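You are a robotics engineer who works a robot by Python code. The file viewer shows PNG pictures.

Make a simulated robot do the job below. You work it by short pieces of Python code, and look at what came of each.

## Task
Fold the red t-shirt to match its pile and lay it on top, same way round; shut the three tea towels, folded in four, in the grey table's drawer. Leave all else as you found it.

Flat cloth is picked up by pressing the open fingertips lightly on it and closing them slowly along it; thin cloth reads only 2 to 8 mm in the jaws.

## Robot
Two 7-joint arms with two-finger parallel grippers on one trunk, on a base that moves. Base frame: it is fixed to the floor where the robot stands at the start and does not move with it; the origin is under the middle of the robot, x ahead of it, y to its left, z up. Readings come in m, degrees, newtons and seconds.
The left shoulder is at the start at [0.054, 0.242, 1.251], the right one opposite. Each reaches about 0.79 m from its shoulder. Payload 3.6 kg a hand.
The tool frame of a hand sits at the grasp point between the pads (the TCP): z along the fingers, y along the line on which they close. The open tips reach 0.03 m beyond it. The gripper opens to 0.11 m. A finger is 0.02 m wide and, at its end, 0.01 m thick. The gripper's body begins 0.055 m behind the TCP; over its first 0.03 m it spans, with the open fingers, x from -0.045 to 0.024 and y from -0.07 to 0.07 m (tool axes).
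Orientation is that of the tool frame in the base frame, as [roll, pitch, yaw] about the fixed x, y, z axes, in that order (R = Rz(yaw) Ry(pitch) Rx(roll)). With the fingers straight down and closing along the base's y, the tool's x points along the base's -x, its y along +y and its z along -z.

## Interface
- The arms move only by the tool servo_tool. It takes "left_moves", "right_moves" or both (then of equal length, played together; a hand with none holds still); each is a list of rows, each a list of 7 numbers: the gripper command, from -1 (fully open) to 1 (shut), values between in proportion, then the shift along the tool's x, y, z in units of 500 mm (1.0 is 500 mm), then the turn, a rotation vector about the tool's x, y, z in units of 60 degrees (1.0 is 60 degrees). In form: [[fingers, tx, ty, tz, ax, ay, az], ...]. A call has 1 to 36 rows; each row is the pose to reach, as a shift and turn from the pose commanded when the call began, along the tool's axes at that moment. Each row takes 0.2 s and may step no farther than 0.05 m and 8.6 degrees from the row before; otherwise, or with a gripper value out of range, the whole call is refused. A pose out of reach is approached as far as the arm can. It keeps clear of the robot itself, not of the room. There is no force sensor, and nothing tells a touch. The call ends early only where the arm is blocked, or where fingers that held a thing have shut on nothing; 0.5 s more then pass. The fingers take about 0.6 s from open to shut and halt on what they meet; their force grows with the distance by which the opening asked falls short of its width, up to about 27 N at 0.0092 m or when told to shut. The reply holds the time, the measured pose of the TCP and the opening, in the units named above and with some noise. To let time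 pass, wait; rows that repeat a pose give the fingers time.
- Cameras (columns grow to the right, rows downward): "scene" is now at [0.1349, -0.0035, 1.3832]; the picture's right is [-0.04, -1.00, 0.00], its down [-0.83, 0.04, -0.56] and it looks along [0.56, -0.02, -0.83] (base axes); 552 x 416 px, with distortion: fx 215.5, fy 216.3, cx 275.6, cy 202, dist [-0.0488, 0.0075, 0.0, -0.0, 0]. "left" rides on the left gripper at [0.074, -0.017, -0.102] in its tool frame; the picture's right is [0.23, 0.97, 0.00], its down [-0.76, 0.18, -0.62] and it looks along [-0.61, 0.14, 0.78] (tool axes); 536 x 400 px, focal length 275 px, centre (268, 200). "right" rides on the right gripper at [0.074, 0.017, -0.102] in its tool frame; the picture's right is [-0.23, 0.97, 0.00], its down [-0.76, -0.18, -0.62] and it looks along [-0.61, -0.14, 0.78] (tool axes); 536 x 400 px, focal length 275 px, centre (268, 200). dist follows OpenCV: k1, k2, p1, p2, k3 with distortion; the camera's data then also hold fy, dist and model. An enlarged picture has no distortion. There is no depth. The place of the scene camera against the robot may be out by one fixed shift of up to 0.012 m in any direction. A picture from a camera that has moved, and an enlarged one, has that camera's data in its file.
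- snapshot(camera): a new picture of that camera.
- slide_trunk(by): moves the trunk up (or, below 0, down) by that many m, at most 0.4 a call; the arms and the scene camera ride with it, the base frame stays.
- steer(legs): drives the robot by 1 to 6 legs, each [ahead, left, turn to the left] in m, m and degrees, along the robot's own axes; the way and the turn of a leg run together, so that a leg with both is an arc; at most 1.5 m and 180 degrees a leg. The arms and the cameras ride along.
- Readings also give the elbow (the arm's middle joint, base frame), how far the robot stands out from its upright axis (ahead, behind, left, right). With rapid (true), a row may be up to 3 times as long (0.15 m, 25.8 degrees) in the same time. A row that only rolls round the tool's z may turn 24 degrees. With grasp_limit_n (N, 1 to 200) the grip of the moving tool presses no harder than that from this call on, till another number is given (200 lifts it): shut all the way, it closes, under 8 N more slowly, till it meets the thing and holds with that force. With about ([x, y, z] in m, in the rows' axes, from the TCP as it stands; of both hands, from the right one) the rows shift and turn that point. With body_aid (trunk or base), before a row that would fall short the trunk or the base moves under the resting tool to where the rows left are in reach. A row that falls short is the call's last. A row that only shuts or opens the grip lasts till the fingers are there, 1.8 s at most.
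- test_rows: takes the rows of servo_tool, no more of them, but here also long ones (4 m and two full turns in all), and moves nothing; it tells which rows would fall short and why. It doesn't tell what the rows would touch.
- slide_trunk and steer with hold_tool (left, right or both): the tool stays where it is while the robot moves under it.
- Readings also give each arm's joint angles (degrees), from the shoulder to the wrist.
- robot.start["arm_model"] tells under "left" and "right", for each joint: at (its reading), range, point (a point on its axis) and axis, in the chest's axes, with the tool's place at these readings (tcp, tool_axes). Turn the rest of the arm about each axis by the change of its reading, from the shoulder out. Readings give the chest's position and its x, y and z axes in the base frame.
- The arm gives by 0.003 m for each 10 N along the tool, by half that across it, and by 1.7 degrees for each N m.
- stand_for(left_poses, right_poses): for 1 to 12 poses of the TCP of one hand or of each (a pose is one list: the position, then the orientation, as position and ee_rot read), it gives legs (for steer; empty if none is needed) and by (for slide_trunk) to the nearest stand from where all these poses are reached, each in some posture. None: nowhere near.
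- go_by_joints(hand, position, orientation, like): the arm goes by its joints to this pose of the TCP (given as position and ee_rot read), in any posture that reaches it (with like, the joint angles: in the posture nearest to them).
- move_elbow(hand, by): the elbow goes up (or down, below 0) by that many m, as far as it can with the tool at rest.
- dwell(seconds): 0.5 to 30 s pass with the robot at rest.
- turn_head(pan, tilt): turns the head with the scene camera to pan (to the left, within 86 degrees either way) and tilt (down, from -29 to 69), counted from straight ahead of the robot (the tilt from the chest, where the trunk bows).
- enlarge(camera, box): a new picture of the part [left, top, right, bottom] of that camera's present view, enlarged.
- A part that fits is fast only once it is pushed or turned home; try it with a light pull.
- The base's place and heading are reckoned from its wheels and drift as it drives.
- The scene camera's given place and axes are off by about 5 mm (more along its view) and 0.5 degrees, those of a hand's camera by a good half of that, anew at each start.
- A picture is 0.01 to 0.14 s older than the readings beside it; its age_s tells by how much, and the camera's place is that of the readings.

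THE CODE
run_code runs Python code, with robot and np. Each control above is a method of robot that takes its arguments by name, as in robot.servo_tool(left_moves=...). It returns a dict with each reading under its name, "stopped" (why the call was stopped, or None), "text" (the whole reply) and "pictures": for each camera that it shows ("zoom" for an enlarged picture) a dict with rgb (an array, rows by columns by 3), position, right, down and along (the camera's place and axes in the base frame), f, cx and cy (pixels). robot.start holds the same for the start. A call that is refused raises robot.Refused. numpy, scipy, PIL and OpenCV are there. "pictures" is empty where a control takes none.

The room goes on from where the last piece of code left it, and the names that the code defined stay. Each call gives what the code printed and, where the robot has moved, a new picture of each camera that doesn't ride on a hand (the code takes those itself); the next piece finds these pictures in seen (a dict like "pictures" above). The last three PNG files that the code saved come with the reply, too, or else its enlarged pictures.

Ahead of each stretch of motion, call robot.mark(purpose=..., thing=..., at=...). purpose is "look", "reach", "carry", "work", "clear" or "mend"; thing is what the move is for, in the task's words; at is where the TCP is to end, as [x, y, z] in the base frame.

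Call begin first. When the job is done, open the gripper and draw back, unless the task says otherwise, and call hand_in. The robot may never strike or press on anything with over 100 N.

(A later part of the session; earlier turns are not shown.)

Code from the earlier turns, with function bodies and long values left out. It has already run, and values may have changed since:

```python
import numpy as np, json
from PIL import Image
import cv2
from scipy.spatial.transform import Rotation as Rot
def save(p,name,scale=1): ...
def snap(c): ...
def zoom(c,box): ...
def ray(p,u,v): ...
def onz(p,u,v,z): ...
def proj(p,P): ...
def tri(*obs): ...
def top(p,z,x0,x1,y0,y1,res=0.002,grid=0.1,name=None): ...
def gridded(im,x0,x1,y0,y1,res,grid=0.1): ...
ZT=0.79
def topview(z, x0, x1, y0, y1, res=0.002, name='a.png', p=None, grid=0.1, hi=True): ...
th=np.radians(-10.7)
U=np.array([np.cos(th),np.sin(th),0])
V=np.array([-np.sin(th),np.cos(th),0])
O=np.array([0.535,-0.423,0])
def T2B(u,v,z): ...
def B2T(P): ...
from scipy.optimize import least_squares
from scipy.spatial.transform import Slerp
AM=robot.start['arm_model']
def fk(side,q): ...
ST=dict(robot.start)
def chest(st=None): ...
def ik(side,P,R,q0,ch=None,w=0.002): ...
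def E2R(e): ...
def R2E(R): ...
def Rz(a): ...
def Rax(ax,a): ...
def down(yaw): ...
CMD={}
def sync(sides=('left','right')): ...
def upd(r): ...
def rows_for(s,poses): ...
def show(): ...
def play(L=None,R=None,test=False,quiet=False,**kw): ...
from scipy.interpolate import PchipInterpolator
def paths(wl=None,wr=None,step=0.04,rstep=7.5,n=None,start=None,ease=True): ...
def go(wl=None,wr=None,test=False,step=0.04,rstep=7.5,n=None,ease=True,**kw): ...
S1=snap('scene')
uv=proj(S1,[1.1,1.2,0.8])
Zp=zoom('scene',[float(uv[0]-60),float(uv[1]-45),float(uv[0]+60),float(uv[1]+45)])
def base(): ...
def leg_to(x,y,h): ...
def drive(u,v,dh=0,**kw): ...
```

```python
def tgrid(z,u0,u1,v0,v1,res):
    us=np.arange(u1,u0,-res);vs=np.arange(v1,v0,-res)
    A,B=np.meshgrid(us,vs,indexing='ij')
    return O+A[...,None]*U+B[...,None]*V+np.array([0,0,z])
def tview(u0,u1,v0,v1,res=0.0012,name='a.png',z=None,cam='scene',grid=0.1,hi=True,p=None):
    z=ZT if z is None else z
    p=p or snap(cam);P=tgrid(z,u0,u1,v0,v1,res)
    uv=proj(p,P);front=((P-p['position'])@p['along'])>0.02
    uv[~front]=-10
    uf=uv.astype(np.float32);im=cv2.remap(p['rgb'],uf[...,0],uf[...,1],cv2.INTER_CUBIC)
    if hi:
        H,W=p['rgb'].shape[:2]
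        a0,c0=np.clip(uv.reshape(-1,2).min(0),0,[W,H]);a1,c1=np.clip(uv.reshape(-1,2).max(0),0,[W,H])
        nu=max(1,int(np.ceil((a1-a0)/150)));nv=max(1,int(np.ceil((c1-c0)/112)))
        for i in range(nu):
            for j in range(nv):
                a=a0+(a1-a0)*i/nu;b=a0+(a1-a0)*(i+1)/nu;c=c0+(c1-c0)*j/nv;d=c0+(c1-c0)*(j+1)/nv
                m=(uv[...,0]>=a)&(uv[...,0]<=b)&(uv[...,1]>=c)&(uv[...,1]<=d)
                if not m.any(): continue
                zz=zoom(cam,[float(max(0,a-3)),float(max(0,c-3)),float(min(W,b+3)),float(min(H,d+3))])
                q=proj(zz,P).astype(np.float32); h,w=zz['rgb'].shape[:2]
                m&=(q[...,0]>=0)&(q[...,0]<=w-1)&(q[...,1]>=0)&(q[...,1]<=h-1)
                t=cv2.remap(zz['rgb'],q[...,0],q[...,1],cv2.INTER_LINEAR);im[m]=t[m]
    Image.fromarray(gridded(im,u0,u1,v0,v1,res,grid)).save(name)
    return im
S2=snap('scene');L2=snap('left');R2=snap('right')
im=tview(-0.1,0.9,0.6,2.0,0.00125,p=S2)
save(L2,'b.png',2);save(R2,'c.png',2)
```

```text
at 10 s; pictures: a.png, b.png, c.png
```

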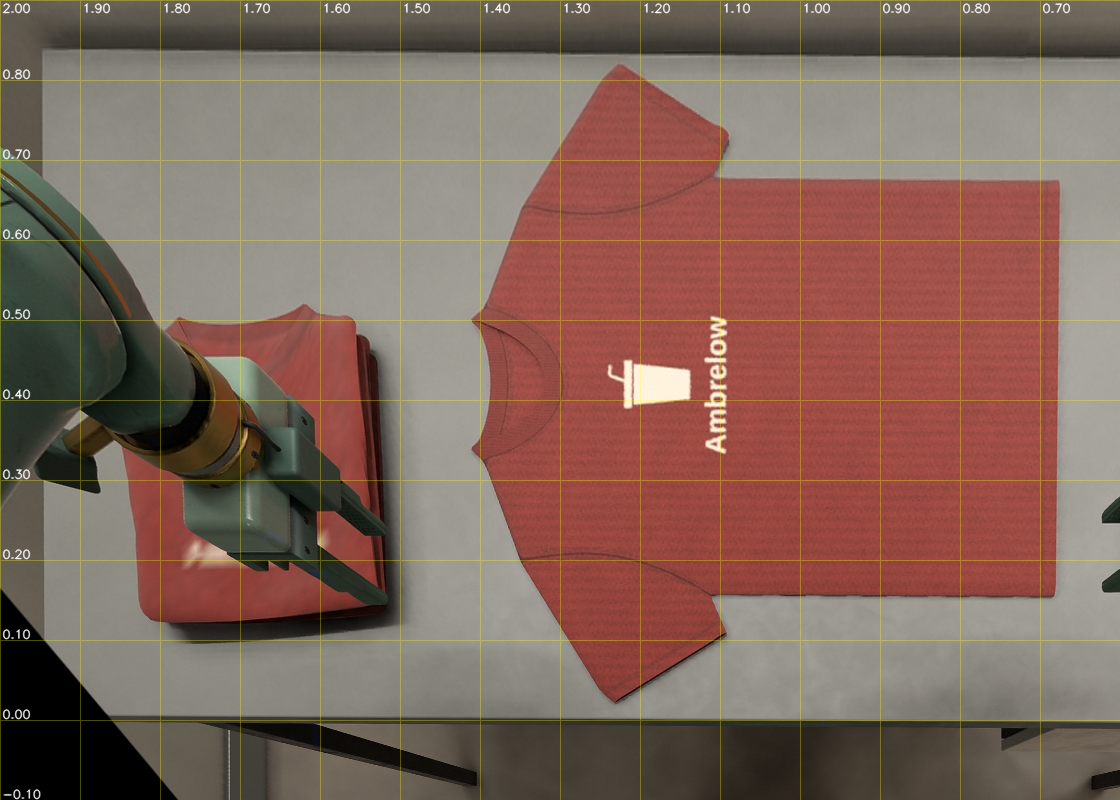

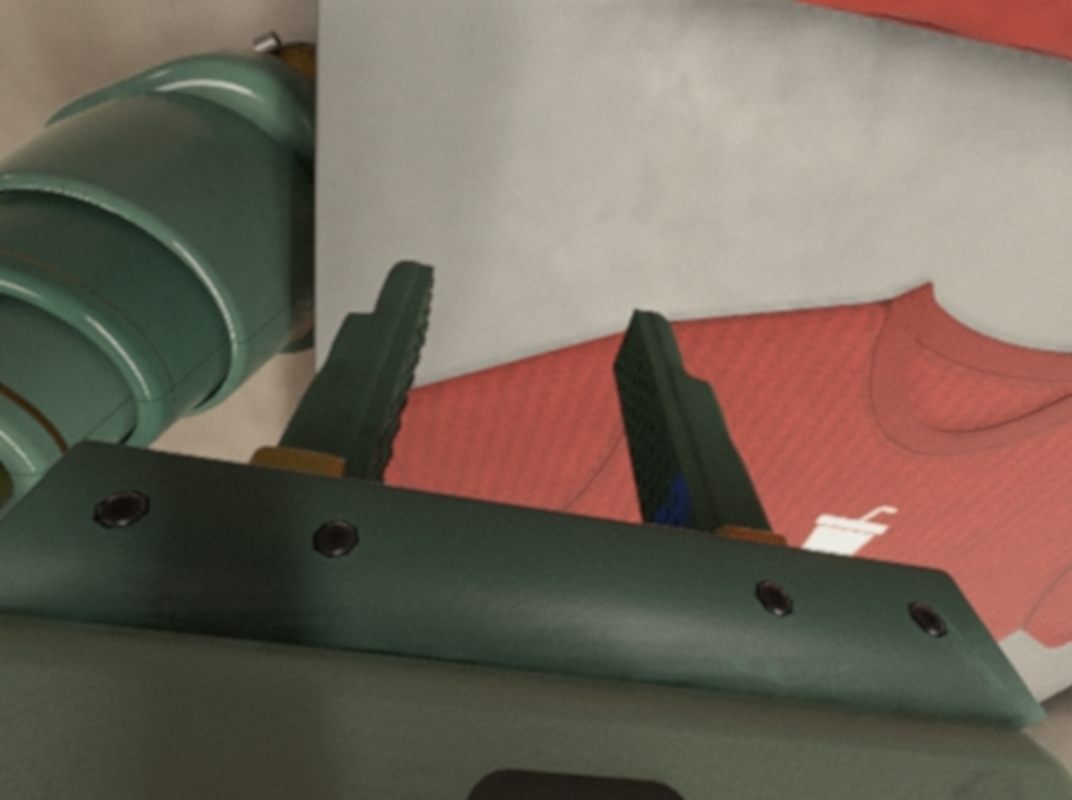

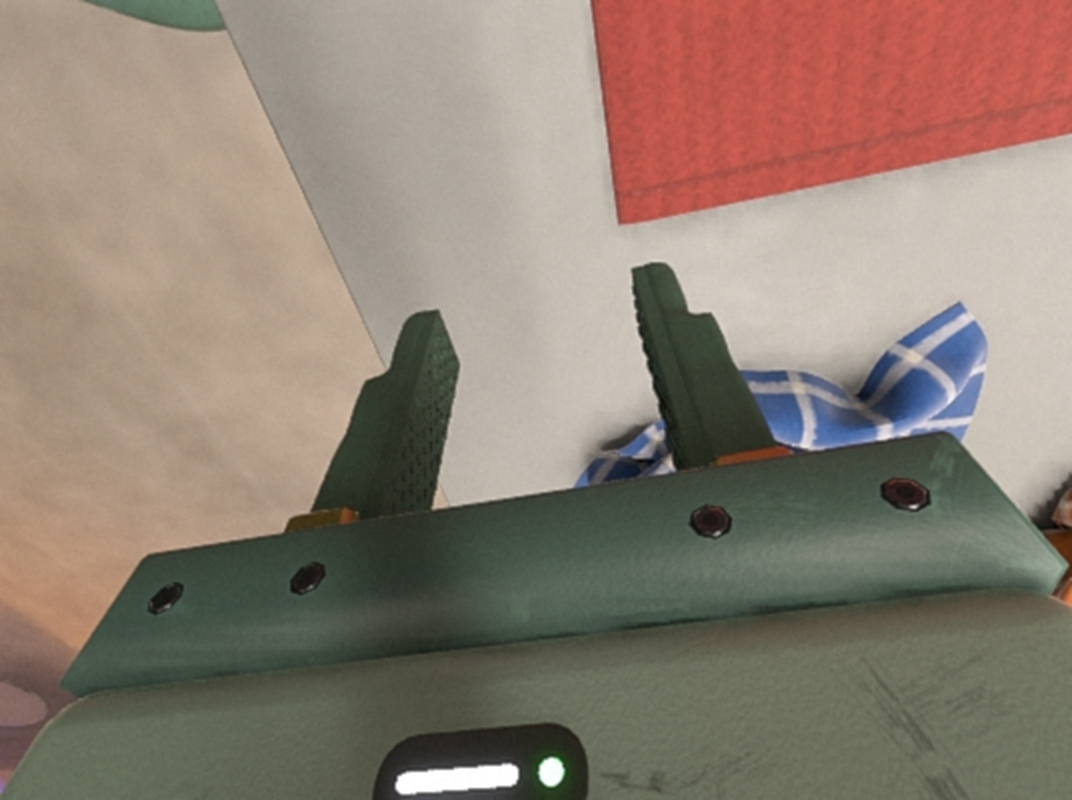

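```python
def s_obs(p,u,v,z=None):
    uv=proj(p,T2B(u,v,ZT if z is None else z));return (p,uv[0],uv[1])
X,e=tri(s_obs(S2,0.9-597*.00125,2-1055*.00125),(R2,619/2,224/2));print('hem',B2T(X).round(4),e)
X,e=tri(s_obs(S2,0.9-449*.00125,2-471*.00125),(L2,932/2,282/2));print('neck',B2T(X).round(4),e)
for z in(0.785,0.79,0.795):
    print(z,'edge L',B2T(onz(L2,319/2,5/2,z)).round(3),B2T(onz(L2,314/2,380/2,z)).round(3),'edge R',B2T(onz(R2,217/2,2/2,z)).round(3),B2T(onz(R2,383/2,367/2,z)).round(3))
print(B2T(onz(L2,932/2,282/2,ZT)),B2T(onz(L2,888/2,300/2,ZT)),B2T(onz(L2,620/2,331/2,ZT)),B2T(onz(R2,619/2,224/2,ZT)))
TH=np.degrees(th)
def ori(yaw,fwd=0,lft=0):
    # yaw relative to table (180: closing along v; 90: closing along u); fwd: fingers lean towards +u; lft: towards +v
    return Rax(V,-fwd)@Rax(U,lft)@down(yaw+TH)
print(ori(90,30,0)[:,2]@U,ori(90,0,30)[:,2]@V)
def chk(side,poses,ch=None,q=None,every=3):
    q=np.array(ST[side+'_joint angles']) if q is None else q
    for i,(p,R,w) in enumerate(poses):
        q,e,er=ik(side,p,R,q,ch)
        if i%every==0 or e>0.002 or i==len(poses)-1: print(side,i,B2T(p).round(2),q.round(0),round(e,3),round(er,1))
    return q
vl,vr=1.36,0.70
wp=[(0.275,0.82,0,0),(0.22,1.0,0,10),(0.08,1.2,0,45),(-0.06,1.28,0,65),(-0.06,1.10,0,40),(0.1,1.0,0,10),(0.28,0.93,0,0)]
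L,R=paths([(T2B(u,vl,z),ori(90,f,-l)) for u,z,f,l in wp],[(T2B(u,vr,z),ori(90,f,l)) for u,z,f,l in wp])
chk('left',L);chk('right',R);r=play(L,R,test=True)
```

```text
hem [0.1455 0.6912 0.8053] [0.0003, 0.0003]
neck [0.3132 1.394  0.8187] [0.0008, 0.0008]
0.785 edge L [0.002 1.435 0.785] [-0.003  1.23   0.785] edge R [-0.008  0.816  0.785] [-0.012  0.623  0.785]
0.79 edge L [0.003 1.436 0.79 ] [-1.000e-03  1.234e+00  7.900e-01] edge R [-0.006  0.816  0.79 ] [-0.009  0.626  0.79 ]
0.795 edge L [0.005 1.436 0.795] [0.    1.238 0.795] edge R [-0.003  0.815  0.795] [-0.007  0.63   0.795]
[0.33747126 1.38555604 0.79      ] [0.32039691 1.36985425 0.79      ] [0.17716866 1.31432276 0.79      ] [0.14674156 0.68546222 0.79      ]
0.5000000000000001 0.5
left 0 [0.12 1.39 0.95] [  51.   59.  -53.  107.  107. -114.  -13.] 0.0 0.0
left 3 [0.21 1.38 0.86] [  53.   38.  -54.   73.   90. -104.  -32.] 0.0 0.0
left 6 [0.27 1.36 0.82] [ 60.  22. -55.  41.  82. -93. -50.] 0.0 0.0
left 9 [0.27 1.36 0.84] [ 60.  24. -54.  45.  86. -96. -48.] 0.0 0.0
left 12 [0.24 1.36 0.95] [  62.   39.  -53.   73.  105. -113.  -29.] 0.0 0.0
left 15 [0.2  1.36 1.04] [  67.   50.  -51.   87.  125. -118.  -19.] 0.0 0.0
left 18 [0.15 1.36 1.12] [  68.   61.  -46.   98.  143. -116.  -16.] 0.0 0.0
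left 21 [0.09 1.36 1.19] [  66.   73.  -39.  107.  159. -109.  -18.] 0.0 0.0
left 23 [0.04 1.36 1.23] [  34.   73.    1.  118.  163. -108.  -10.] 0.009 3.8
left 24 [0.   1.36 1.25] [  17.   72.   22.  125.  163. -104.   -8.] 0.02 7.4
left 25 [-0.03  1.36  1.27] [   7.   69.   36.  131.  163. -100.   -5.] 0.032 10.5
left 26 [-0.05  1.36  1.28] [  5.  64.  42. 135. 163. -98.  -1.] 0.042 12.5
left 27 [-0.06  1.36  1.28] [  5.  63.  43. 135. 163. -98.  -0.] 0.045 12.9
left 28 [-0.06  1.36  1.26] [ -4.  67.  48. 136. 163. -97.  -6.] 0.041 11.8
left 29 [-0.06  1.36  1.23] [-22.  69.  58. 137. 163. -97. -14.] 0.032 9.0
left 30 [-0.06  1.36  1.19] [-40.  71.  67. 136. 163. -97. -23.] 0.017 4.7
left 33 [-0.06  1.36  1.09] [-44.  70.  55. 138. 146. -97. -28.] 0.0 0.0
left 36 [0.01 1.36 1.04] [-49.  93.  45. 131. 126. -78. -30.] 0.0 0.0
left 39 [0.11 1.36 1.  ] [-60. 120.  47. 112. 120. -69. -28.] 0.0 0.0
left 42 [0.19 1.36 0.96] [-65. 139.  39.  90. 130. -60. -42.] 0.0 0.0
left 43 [0.22 1.36 0.95] [-65. 146.  33.  83. 137. -55. -49.] 0.005 1.0
left 44 [0.25 1.36 0.94] [-65. 146.  33.  82. 134. -52. -49.] 0.024 4.9
left 45 [0.27 1.36 0.93] [-65. 146.  33.  81. 132. -49. -50.] 0.039 7.6
left 46 [0.28 1.36 0.93] [-65. 146.  33.  81. 131. -48. -50.] 0.047 8.9
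right 0 [0.13 0.73 0.95] [  78.   64.  -87.  107. -130.   95.  -75.] 0.0 0.0
right 3 [0.21 0.71 0.86] [  71.   47.  -87.   72. -126.   84.  -87.] 0.0 0.0
right 6 [0.27 0.7  0.82] [  69.   30.  -85.   38. -120.   80. -104.] 0.0 0.0
right 9 [0.27 0.7  0.84] [  71.   33.  -84.   41. -119.   82. -105.] 0.0 0.0
right 12 [0.24 0.7  0.95] [  79.   49.  -83.   70. -119.   93.  -98.] 0.0 0.0
right 15 [0.2  0.7  1.04] [  85.   60.  -79.   83. -112.  102.  -99.] 0.0 0.0
right 18 [0.15 0.7  1.12] [  87.   71.  -73.   92.  -99.  107. -101.] 0.0 0.0
right 21 [0.09 0.7  1.19] [  88.   82.  -67.  100.  -83.  108. -101.] 0.0 0.0
right 24 [0.   0.7  1.25] [  91.   98.  -65.  111.  -65.  108. -101.] 0.0 0.0
right 27 [-0.06  0.7   1.28] [  95.  110.  -68.  117.  -53.  110. -104.] 0.0 0.0
right 30 [-0.06  0.7   1.19] [  90.  112.  -74.  124.  -64.  103. -108.] 0.0 0.0
right 33 [-0.06  0.7   1.09] [  83.  112.  -83.  130.  -77.   87. -104.] 0.0 0.0
right 36 [0.01 0.7  1.04] [ 80.  95. -83. 125. -97.  84. -89.] 0.0 0.0
right 39 [0.11 0.7  1.  ] [  82.   74.  -86.  109. -116.   92.  -83.] 0.0 0.0
right 42 [0.19 0.7  0.96] [  82.   58.  -89.   87. -119.   92.  -88.] 0.0 0.0
right 45 [0.27 0.7  0.93] [  82.   41.  -91.   58. -120.   91.  -99.] 0.0 0.0
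right 46 [0.28 0.7  0.93] [  82.   38.  -91.   53. -120.   91. -101.] 0.0 0.0
left hand would fall short: row 19, 20, 21, 22, 23, 24, 35, 36 (row 19: joint 5 at its end (1 is at the shoulder); short by 0.07 m and 7.0 degrees; another posture of the arm reaches the last pose; with body_aid the robot looks for a place from which the rows are in reach)
at 10 s; pictures: scene
```

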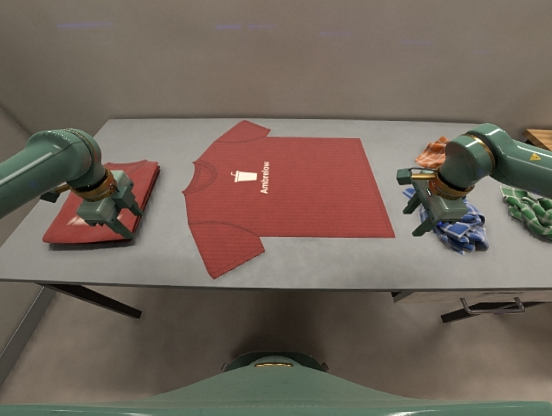

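```python
wp=[(0.275,0.83,0,0),(0.22,1.0,10,0),(0.08,1.2,45,0),(-0.05,1.28,70,0),(-0.05,1.10,30,0),(0.1,1.0,5,0),(0.28,0.93,0,0)]
L,R=paths([(T2B(u,vl,z),ori(90,f,-l)) for u,z,f,l in wp],[(T2B(u,vr,z),ori(90,f,l)) for u,z,f,l in wp])
chk('left',L,every=4);chk('right',R,every=4);r=play(L,R,test=True)
```

```text
left 0 [0.12 1.39 0.95] [  51.   59.  -53.  106.  107. -115.  -13.] 0.0 0.0
left 4 [0.24 1.37 0.85] [  56.   31.  -55.   60.   87. -101.  -39.] 0.0 0.0
left 8 [0.27 1.36 0.84] [ 60.  24. -55.  47.  83. -94. -47.] 0.0 0.0
left 12 [0.23 1.36 0.98] [  62.   44.  -55.   88.   98. -112.  -19.] 0.0 0.0
left 16 [0.17 1.36 1.09] [  65.   60.  -50.  119.  100. -113.   -4.] 0.0 0.0
left 20 [0.09 1.36 1.19] [  70.   76.  -41.  143.  103. -109.    5.] 0.002 0.6
left 21 [0.07 1.36 1.21] [  72.   78.  -37.  143.  109. -110.    4.] 0.018 4.6
left 22 [0.03 1.36 1.23] [  56.   56.   -1.  143.  148. -163.   34.] 0.034 9.2
left 23 [-0.    1.36  1.25] [  61.   60.    4.  143.  160. -163.   37.] 0.048 13.2
left 24 [-0.03  1.36  1.27] [  64.   67.   11.  143.  163. -155.   30.] 0.059 15.8
left 25 [-0.05  1.36  1.28] [  60.   70.   22.  143.  163. -149.   23.] 0.068 17.7
left 26 [-0.05  1.36  1.28] [  60.   71.   21.  143.  163. -147.   23.] 0.067 17.3
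left 27 [-0.05  1.36  1.26] [  57.   73.   19.  143.  163. -146.   23.] 0.065 16.8
left 28 [-0.05  1.36  1.23] [  48.   71.   21.  143.  163. -147.   22.] 0.067 17.4
left 29 [-0.05  1.36  1.2 ] [  38.   68.   23.  143.  163. -151.   23.] 0.07 18.3
left 30 [-0.05  1.36  1.16] [  29.   62.   23.  143.  163. -157.   26.] 0.071 18.9
left 31 [-0.05  1.36  1.13] [  23.   57.   20.  143.  162. -163.   29.] 0.068 18.5
left 32 [-0.05  1.36  1.1 ] [  19.   56.   16.  143.  157. -163.   28.] 0.063 17.1
left 33 [-0.04  1.36  1.08] [  17.   54.   10.  143.  151. -163.   29.] 0.055 14.9
left 34 [-0.03  1.36  1.06] [  18.   52.    3.  143.  144. -163.   30.] 0.039 10.5
left 35 [0.   1.36 1.05] [  18.   50.   -3.  143.  135. -163.   30.] 0.017 4.5
left 36 [0.04 1.36 1.03] [  20.   47.   -8.  140.  129. -163.   28.] 0.0 0.0
left 40 [0.16 1.36 0.97] [  37.   31.  -18.  103.  114. -163.    8.] 0.0 0.0
left 44 [0.27 1.36 0.93] [  54.   16.  -18.   61.   74. -133.  -34.] 0.0 0.0
left 45 [0.28 1.36 0.93] [  57.   16.  -19.   55.   71. -129.  -38.] 0.0 0.0
right 0 [0.13 0.73 0.95] [  78.   64.  -87.  106. -130.   95.  -75.] 0.0 0.0
right 4 [0.24 0.71 0.85] [  71.   40.  -86.   59. -124.   82.  -94.] 0.0 0.0
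right 8 [0.27 0.7  0.84] [  71.   33.  -85.   44. -122.   80. -101.] 0.0 0.0
right 12 [0.23 0.7  0.98] [  81.   56.  -84.   86. -129.   90.  -85.] 0.0 0.0
right 16 [0.17 0.7  1.09] [  87.   74.  -78.  117. -134.   91.  -73.] 0.0 0.0
right 20 [0.09 0.7  1.19] [  95.   93.  -70.  141. -133.   88.  -65.] 0.0 0.0
right 21 [0.07 0.7  1.21] [ 107.   97.  -76.  143. -130.   88.  -67.] 0.007 1.9
right 22 [0.03 0.7  1.23] [ 135.  101.  -93.  143. -125.   96.  -77.] 0.022 6.0
right 23 [-0.    0.7   1.25] [ 165.  107. -108.  143. -125.  112.  -90.] 0.034 9.3
right 24 [-0.03  0.7   1.27] [ 169.  111.  -99.  143. -121.  118.  -97.] 0.043 11.5
right 25 [-0.05  0.7   1.28] [ 169.  115.  -92.  143. -117.  119. -101.] 0.049 12.9
right 26 [-0.05  0.7   1.28] [ 169.  114.  -93.  143. -118.  121. -101.] 0.048 12.6
right 27 [-0.05  0.7   1.26] [ 169.  113.  -96.  143. -120.  125. -102.] 0.047 12.2
right 28 [-0.05  0.7   1.23] [ 169.  115. -101.  143. -124.  129. -105.] 0.048 12.7
right 29 [-0.05  0.7   1.2 ] [ 169.  119. -108.  143. -129.  133. -109.] 0.051 13.5
right 30 [-0.05  0.7   1.16] [ 169.  123. -115.  143. -136.  136. -114.] 0.052 14.0
right 31 [-0.05  0.7   1.13] [ 166.  125. -121.  143. -141.  135. -115.] 0.05 13.7
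right 32 [-0.05  0.7   1.1 ] [ 163.  125. -128.  143. -144.  134. -113.] 0.046 12.6
right 33 [-0.04  0.7   1.08] [ 162.  123. -135.  143. -147.  132. -109.] 0.04 10.8
right 34 [-0.03  0.7   1.06] [ 165.  119. -146.  143. -151.  127. -101.] 0.027 7.2
right 35 [0.   0.7  1.05] [ 151.  103. -146.  143. -141.  103.  -77.] 0.007 1.9
right 36 [0.04 0.7  1.03] [ 142.   88. -146.  137. -132.   88.  -65.] 0.0 0.0
right 40 [0.16 0.7  0.97] [ 116.   57. -135.  101. -105.   69.  -70.] 0.0 0.0
right 44 [0.27 0.7  0.93] [  98.   36. -127.   59.  -88.   73.  -94.] 0.0 0.0
right 45 [0.28 0.7  0.93] [  97.   34. -126.   53.  -87.   74.  -97.] 0.0 0.0
left hand would fall short: row 17, 18, 19, 20, 21, 22, 23, 24, 25, 26, 27, 28 (row 17: joint 4 at its end (1 is at the shoulder); short by 0.034 m and 6.0 degrees; another posture of the arm reaches the last pose; with body_aid the robot looks for a place from which the rows are in reach)
right hand would fall short: row 17, 18, 19, 20, 21, 22, 23, 24, 25, 26, 27, 28 (row 17: joint 4 at its end (1 is at the shoulder); short by 0.011 m and 2.0 degrees; another posture of the arm reaches the last pose; with body_aid the robot looks for a place from which the rows are in reach)
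at 10 s; pictures: scene
```

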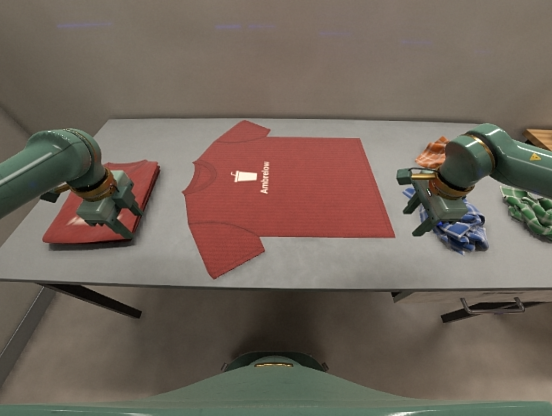

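```python
ZT=0.80
vl,vr=1.33,0.71
go([(T2B(0.262,vl,0.875),ori(90),0.045)],[(T2B(0.26,vr,0.875),ori(90),0.045)])
L3=snap('left');R3=snap('right');save(L3,'a.png',2);save(R3,'b.png',2)
```

```text
left B [1.038  0.8348 0.8754] T [0.2607 1.3293 0.8754] rot [179.9, -0.1, 79.5] w 0.0458 err [-1.4 -0.4  0.4] q [60.2, 26.2, -55.0, 58.4, 87.8, -105.4, -33.7]
right B [0.9212 0.2254 0.8749] T [0.2591 0.7088 0.8749] rot [180.0, -0.3, 79.5] w 0.0458 err [-1.1 -1.  -0.1] q [74.1, 38.5, -87.0, 56.1, -122.9, 85.6, -96.2]
at 12 s; pictures: scene, a.png, b.png
```

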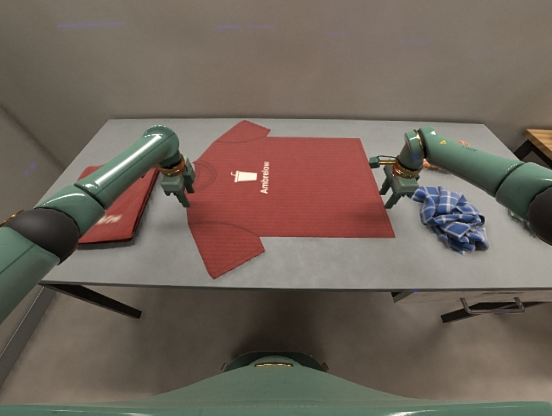

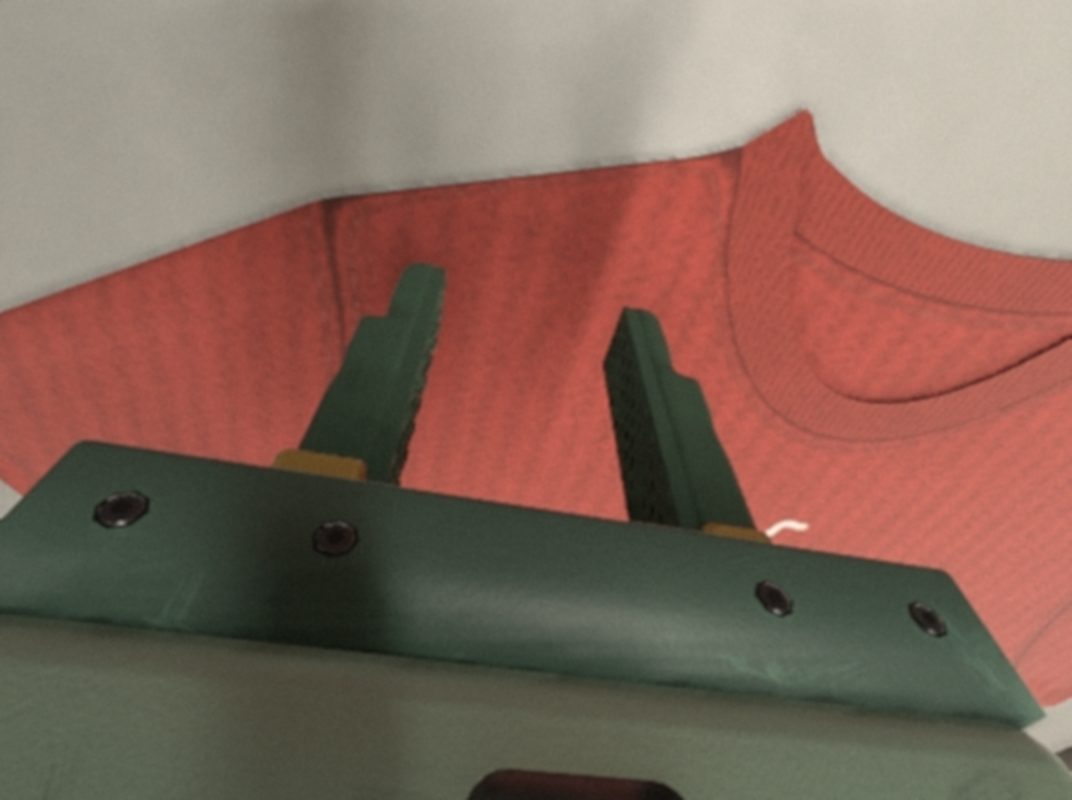

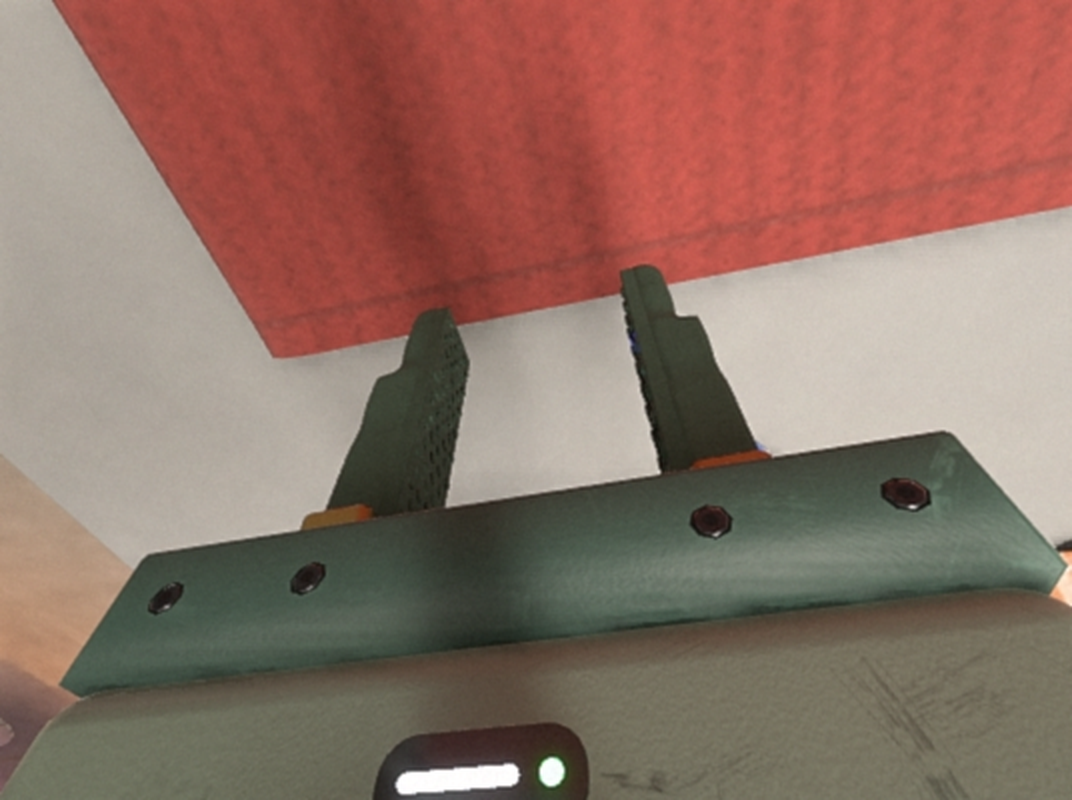

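```python
for n,o in dict(hem=((R2,619/2,224/2),(R3,274/2,358/2)),neck=((L2,932/2,282/2),(L3,808/2,109/2)),seam=((L2,888/2,300/2),(L3,744/2,147/2))).items():
    X,e=tri(*o);print(n,B2T(X).round(4),e)
print(B2T(onz(L3,324/2,199/2,0.803)).round(3),B2T(onz(L3,520/2,177/2,0.803)).round(3),B2T(onz(R3,550/2,308/2,0.803)).round(3),B2T(onz(R3,1070/2,206/2,0.803)).round(3),B2T(onz(R3,53/2,0,0.803)).round(3))
```

```text
hem [0.1465 0.6867 0.7966] [0.0013, 0.0013]
neck [0.3275 1.3891 0.8014] [0.0002, 0.0002]
seam [0.3156 1.3735 0.7966] [0.0015, 0.0015]
[0.192 1.331 0.803] [0.251 1.352 0.803] [0.259 0.686 0.803] [0.427 0.685 0.803] [0.152 0.802 0.803]
at 12 s; pictures: none, as the robot has not moved
```

```python
ZT=0.795
vl,vr=1.328,0.707
go([(T2B(0.263,vl,0.83),)],[(T2B(0.263,vr,0.83),)],step=0.015)
def press(sides,dz=0.003,thr=0.0018,maxn=6):
    todo=list(sides)
    for i in range(maxn):
        a={s:[(CMD[s][0]-np.array([0,0,dz]),CMD[s][1],CMD[s][2])] for s in todo}
        r=play(a.get('left'),a.get('right'),quiet=True)
        es={s:ST[s+'_position'][2]-CMD[s][0][2] for s in todo}
        print({s:(round(CMD[s][0][2],4),round(e*1000,1)) for s,e in es.items()})
        todo=[s for s in todo if es[s]<thr]
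        if not todo or r['stopped']: break
press(['left','right'],maxn=3)
show()
save(snap('left'),'a.png',2);save(snap('right'),'b.png',2)
```

```text
left B [1.039  0.8326 0.8314] T [0.2621 1.3273 0.8314] rot [179.8, 0.0, 79.5] w 0.0458 err [-1.  -0.5  1.4] q [58.5, 22.1, -55.4, 49.1, 82.0, -96.5, -41.4]
right B [0.9238 0.2218 0.8332] T [0.2623 0.7058 0.8332] rot [179.9, -0.2, 79.5] w 0.0458 err [-0.9 -1.1  3.2] q [70.1, 33.2, -86.0, 45.2, -121.0, 80.4, -99.8]
{'left': (np.float64(0.827), np.float64(3.9)), 'right': (np.float64(0.827), np.float64(6.1))}
left B [1.039  0.8326 0.8309] T [0.2621 1.3273 0.8309] rot [179.7, 0.0, 79.5] w 0.0458 err [-1.  -0.5  3.9] q [58.5, 21.9, -55.4, 48.7, 81.8, -96.2, -41.8]
right B [0.9237 0.2219 0.8331] T [0.2622 0.7059 0.8331] rot [179.8, -0.1, 79.5] w 0.0458 err [-1.  -1.   6.1] q [70.1, 33.0, -86.0, 44.8, -120.9, 80.2, -99.9]
at 15 s; pictures: scene, a.png, b.png
```

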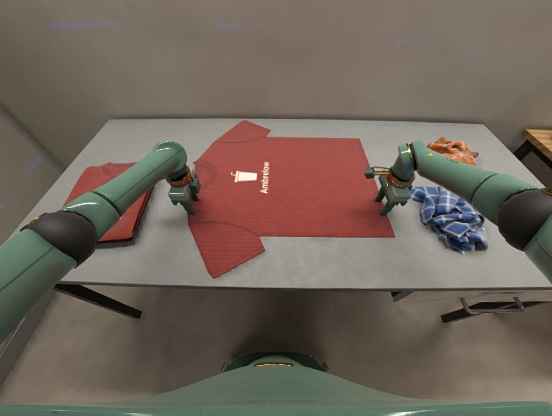

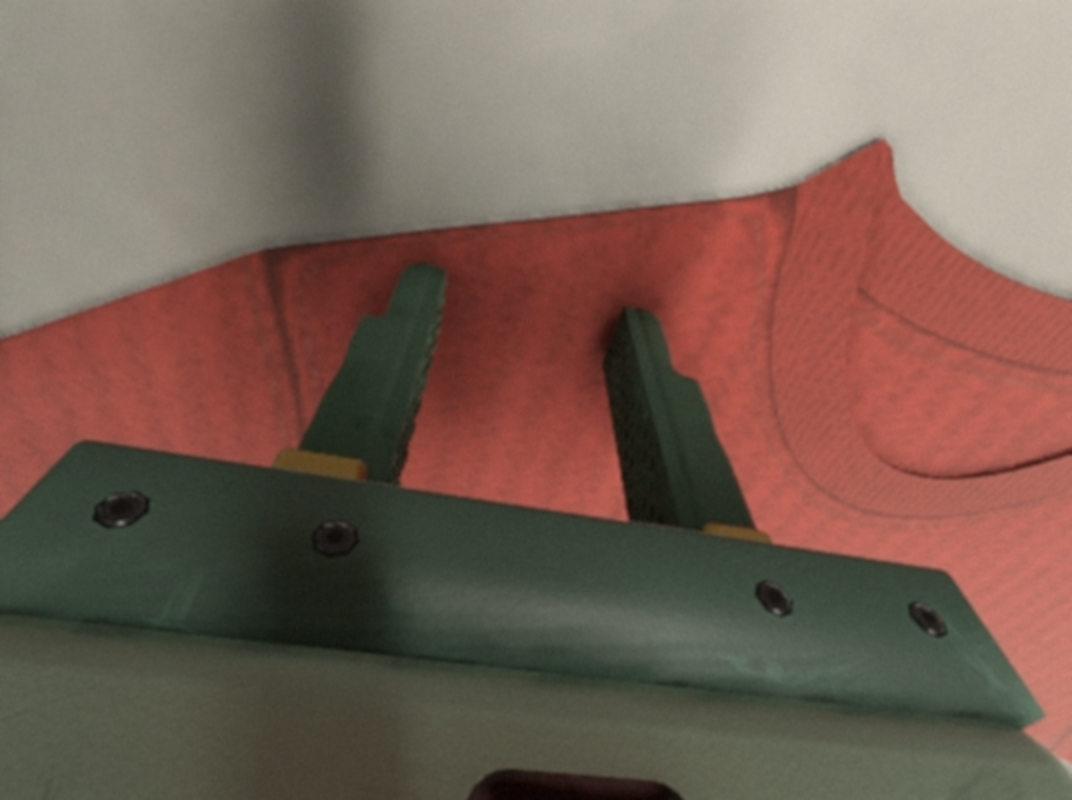

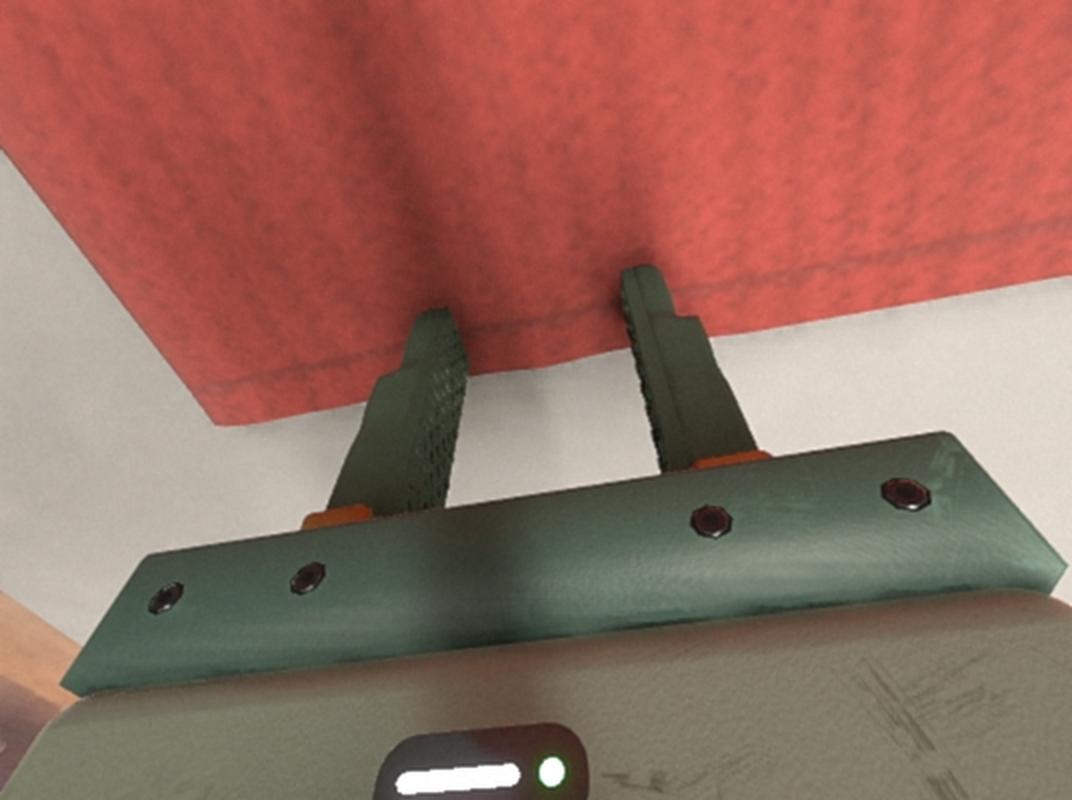

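```python
ZT=0.80
def pinch(sides,push=0.002,dw=0.005):
    a={};n=max(int(np.ceil(CMD[s][2]/dw)) for s in sides)
    for s in sides:
        p=CMD[s][0].copy()
        if push is not None: p[2]=max(p[2],ST[s+'_position'][2]-push)
        a[s]=[(p,CMD[s][1],float(w)) for w in np.linspace(CMD[s][2],0,n+1)[1:]]+[(p,CMD[s][1],0.0)]
    return play(a.get('left'),a.get('right'))
pinch(['left','right'])
save(snap('left'),'a.png',2);save(snap('right'),'b.png',2)
```

```text
left B [1.0391 0.8325 0.8313] T [0.2622 1.3273 0.8313] rot [179.7, 0.0, 79.4] w 0.0061 err [-0.9 -0.6  2.4] q [58.4, 22.1, -55.4, 49.3, 81.9, -96.5, -41.5]
right B [0.9239 0.2225 0.8336] T [0.2623 0.7065 0.8336] rot [179.9, 0.1, 79.2] w 0.0042 err [-0.8 -0.4  2.5] q [70.3, 33.2, -86.3, 45.4, -121.2, 80.5, -99.1]
at 23 s; pictures: scene, a.png, b.png
```

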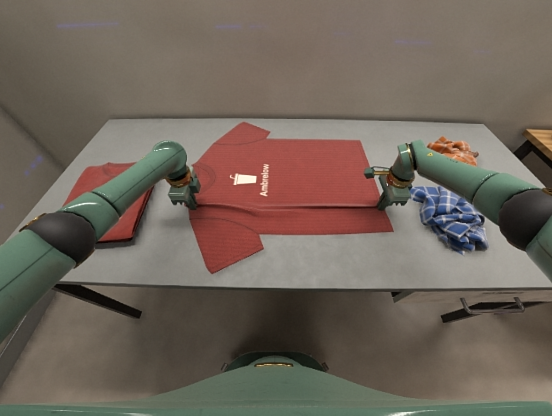

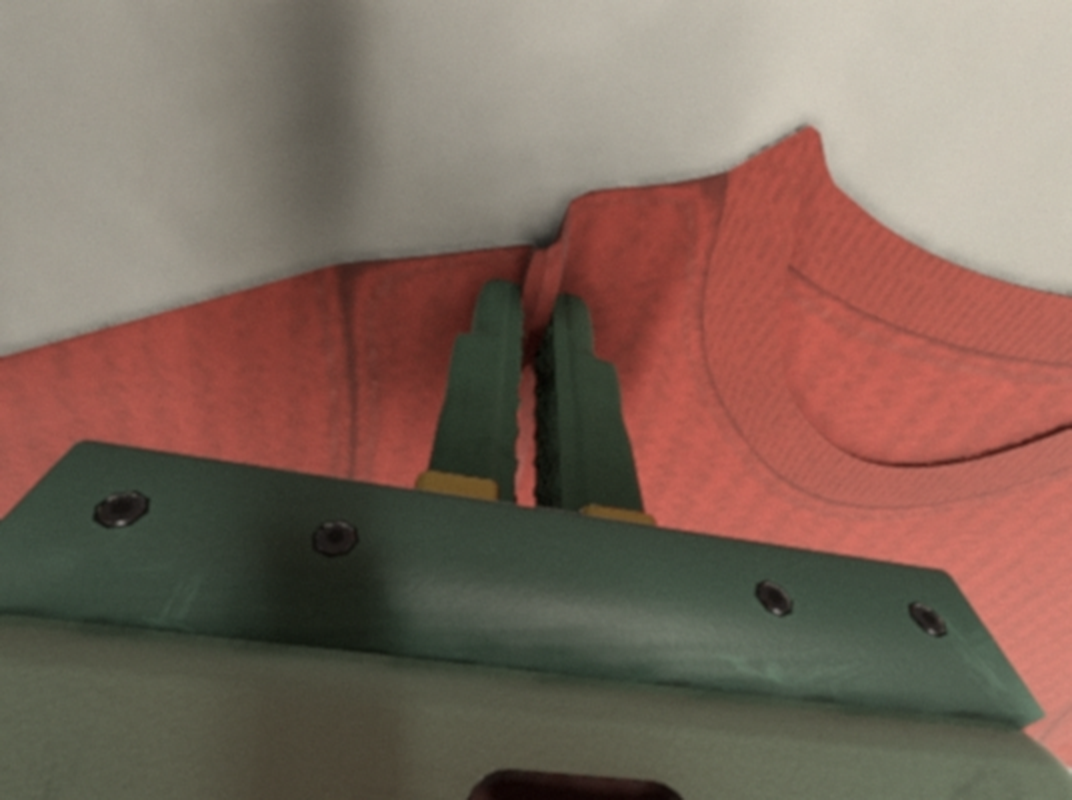

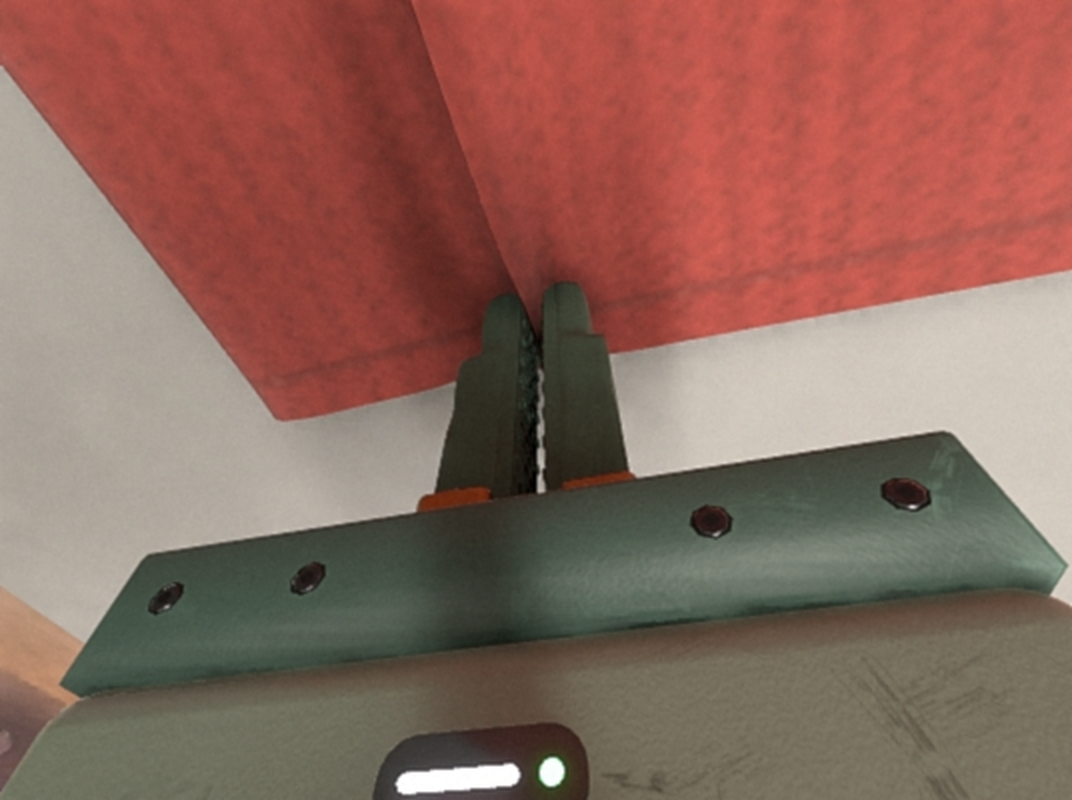

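```python
robot.mark(purpose='work',thing='red t-shirt',at=list(T2B(0.48,vl,0.84)))
wp=[(0.255,0.95,0,0),(0.23,1.1,20,0),(0.2,1.29,50,0)]
L,R=paths([(T2B(u,vl,z),ori(90,f,-l)) for u,z,f,l in wp],[(T2B(u,vr,z),ori(90,f,l)) for u,z,f,l in wp],step=0.03)
chk('left',L,every=4);chk('right',R,every=4);r=play(L,R,test=True)
k=7
play(L[:k],R[:k]);Lrest,Rrest=L[k:],R[k:]
save(zoom('scene',[130,100,450,290]),'a.png',2);save(snap('left'),'b.png',1);save(snap('right'),'c.png',1)
```

```text
left 0 [0.26 1.33 0.84] [ 59.  22. -55.  50.  83. -98. -41.] 0.0 0.0
left 4 [0.26 1.33 0.95] [  65.   30.  -55.   68.   99. -118.  -23.] 0.0 0.0
left 8 [0.24 1.33 1.06] [  69.   42.  -53.   94.  103. -121.   -8.] 0.0 0.0
left 12 [0.22 1.33 1.17] [  76.   49.  -49.  111.  103. -123.    0.] 0.0 0.0
left 16 [0.2  1.33 1.28] [  84.   51.  -44.  119.  102. -124.    3.] 0.0 0.0
left 17 [0.2  1.33 1.29] [  85.   51.  -43.  119.  101. -124.    3.] 0.0 0.0
right 0 [0.26 0.71 0.84] [  71.   34.  -86.   46. -121.   81.  -99.] 0.0 0.0
right 4 [0.26 0.71 0.95] [  82.   44.  -89.   66. -124.   94.  -95.] 0.0 0.0
right 8 [0.24 0.71 1.06] [  90.   58.  -84.   92. -130.   95.  -84.] 0.0 0.0
right 12 [0.22 0.71 1.17] [  98.   67.  -78.  108. -134.   96.  -77.] 0.0 0.0
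right 16 [0.2  0.71 1.28] [ 106.   72.  -71.  116. -137.   95.  -74.] 0.0 0.0
right 17 [0.2  0.71 1.29] [ 106.   72.  -71.  116. -137.   95.  -74.] 0.0 0.0
every row is in reach
left B [1.0232 0.836  1.0044] T [0.246  1.3278 1.0044] rot [173.0, -0.2, 79.5] w 0.0036 err [-1.7  0.1  1. ] q [66.0, 36.9, -53.4, 83.7, 101.8, -121.7, -13.2]
right B [0.9088 0.2254 1.0038] T [0.2469 0.7065 1.0038] rot [173.1, 0.1, 79.5] w 0.0042 err [-0.8 -0.3  0.6] q [87.1, 52.0, -87.8, 81.1, -126.3, 94.3, -88.4]
at 26 s; pictures: scene, a.png, b.png, c.png
```

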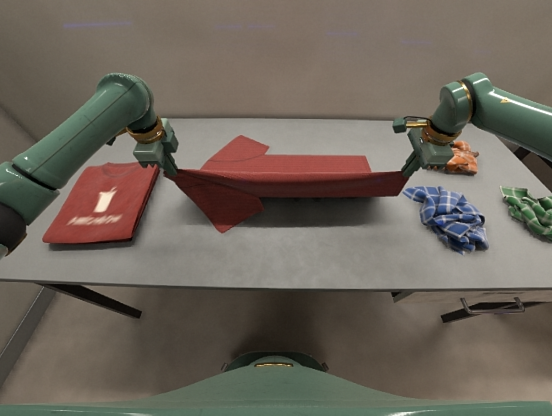

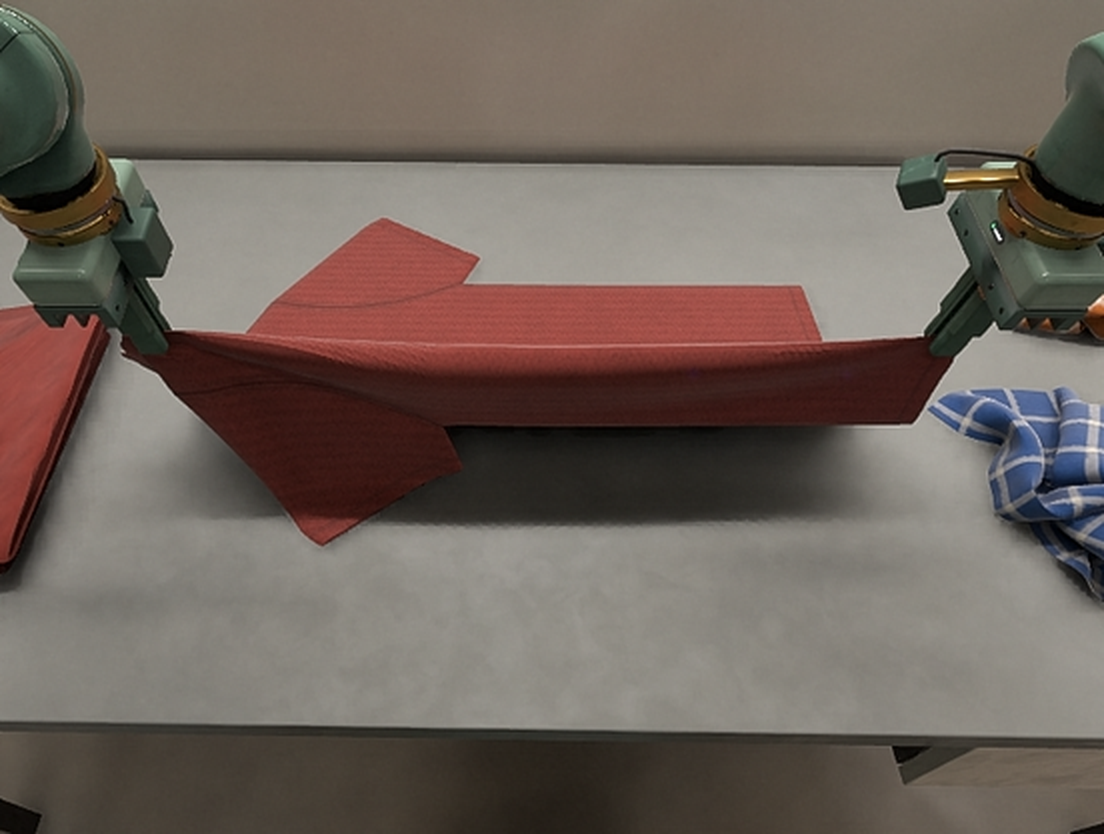

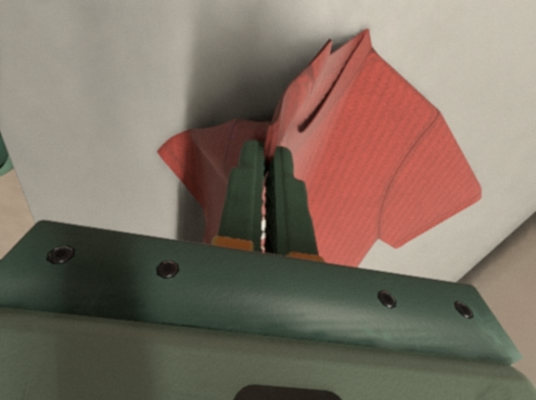

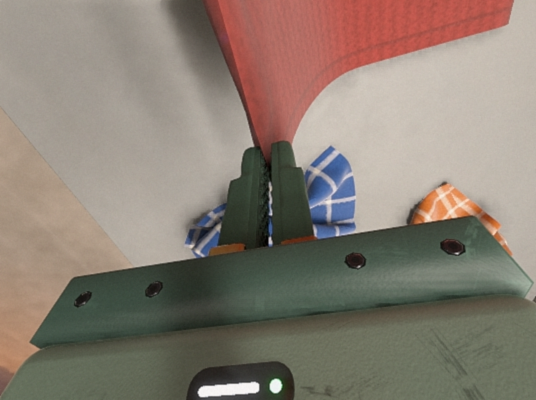

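```python
wp=[(0.23,1.1,20,0),(0.2,1.29,50,0)]
go([(T2B(u,vl,z),ori(90,f,-l)) for u,z,f,l in wp],[(T2B(u,vr,z),ori(90,f,l)) for u,z,f,l in wp],step=0.03)
if min(ST['left_width'],ST['right_width'])>0.002:
    r=upd(robot.steer(legs=[[-0.30,0,0]]));sync();print(r['stopped']);show()
save(snap('scene'),'a.png',2);save(snap('left'),'b.png',1);save(snap('right'),'c.png',1)
```

```text
left B [0.977  0.8447 1.2909] T [0.1989 1.3277 1.2909] rot [130.2, -0.2, 79.2] w 0.0034 err [-1.1 -0.1  0.9] q [85.0, 50.6, -42.4, 119.5, 102.5, -125.9, 4.1]
right B [0.861  0.2341 1.2911] T [0.1983 0.7062 1.2911] rot [130.2, 0.1, 79.4] w 0.004 err [-1.8 -0.5  1.1] q [107.1, 72.3, -70.9, 116.7, -137.0, 95.4, -74.4]
None
left B [0.6804 0.8961 1.2907] T [-0.102   1.3232  1.2907] rot [130.2, -0.1, 79.0] w 0.0034 err [0. 0. 0.] q [85.1, 50.6, -42.5, 119.4, 102.6, -126.0, 4.2]
right B [0.5633 0.2863 1.2902] T [-0.1039  0.7022  1.2902] rot [130.2, 0.1, 79.2] w 0.004 err [0. 0. 0.] q [107.1, 72.3, -71.0, 116.6, -137.0, 95.4, -74.4]
at 32 s; pictures: scene, a.png, b.png, c.png
```

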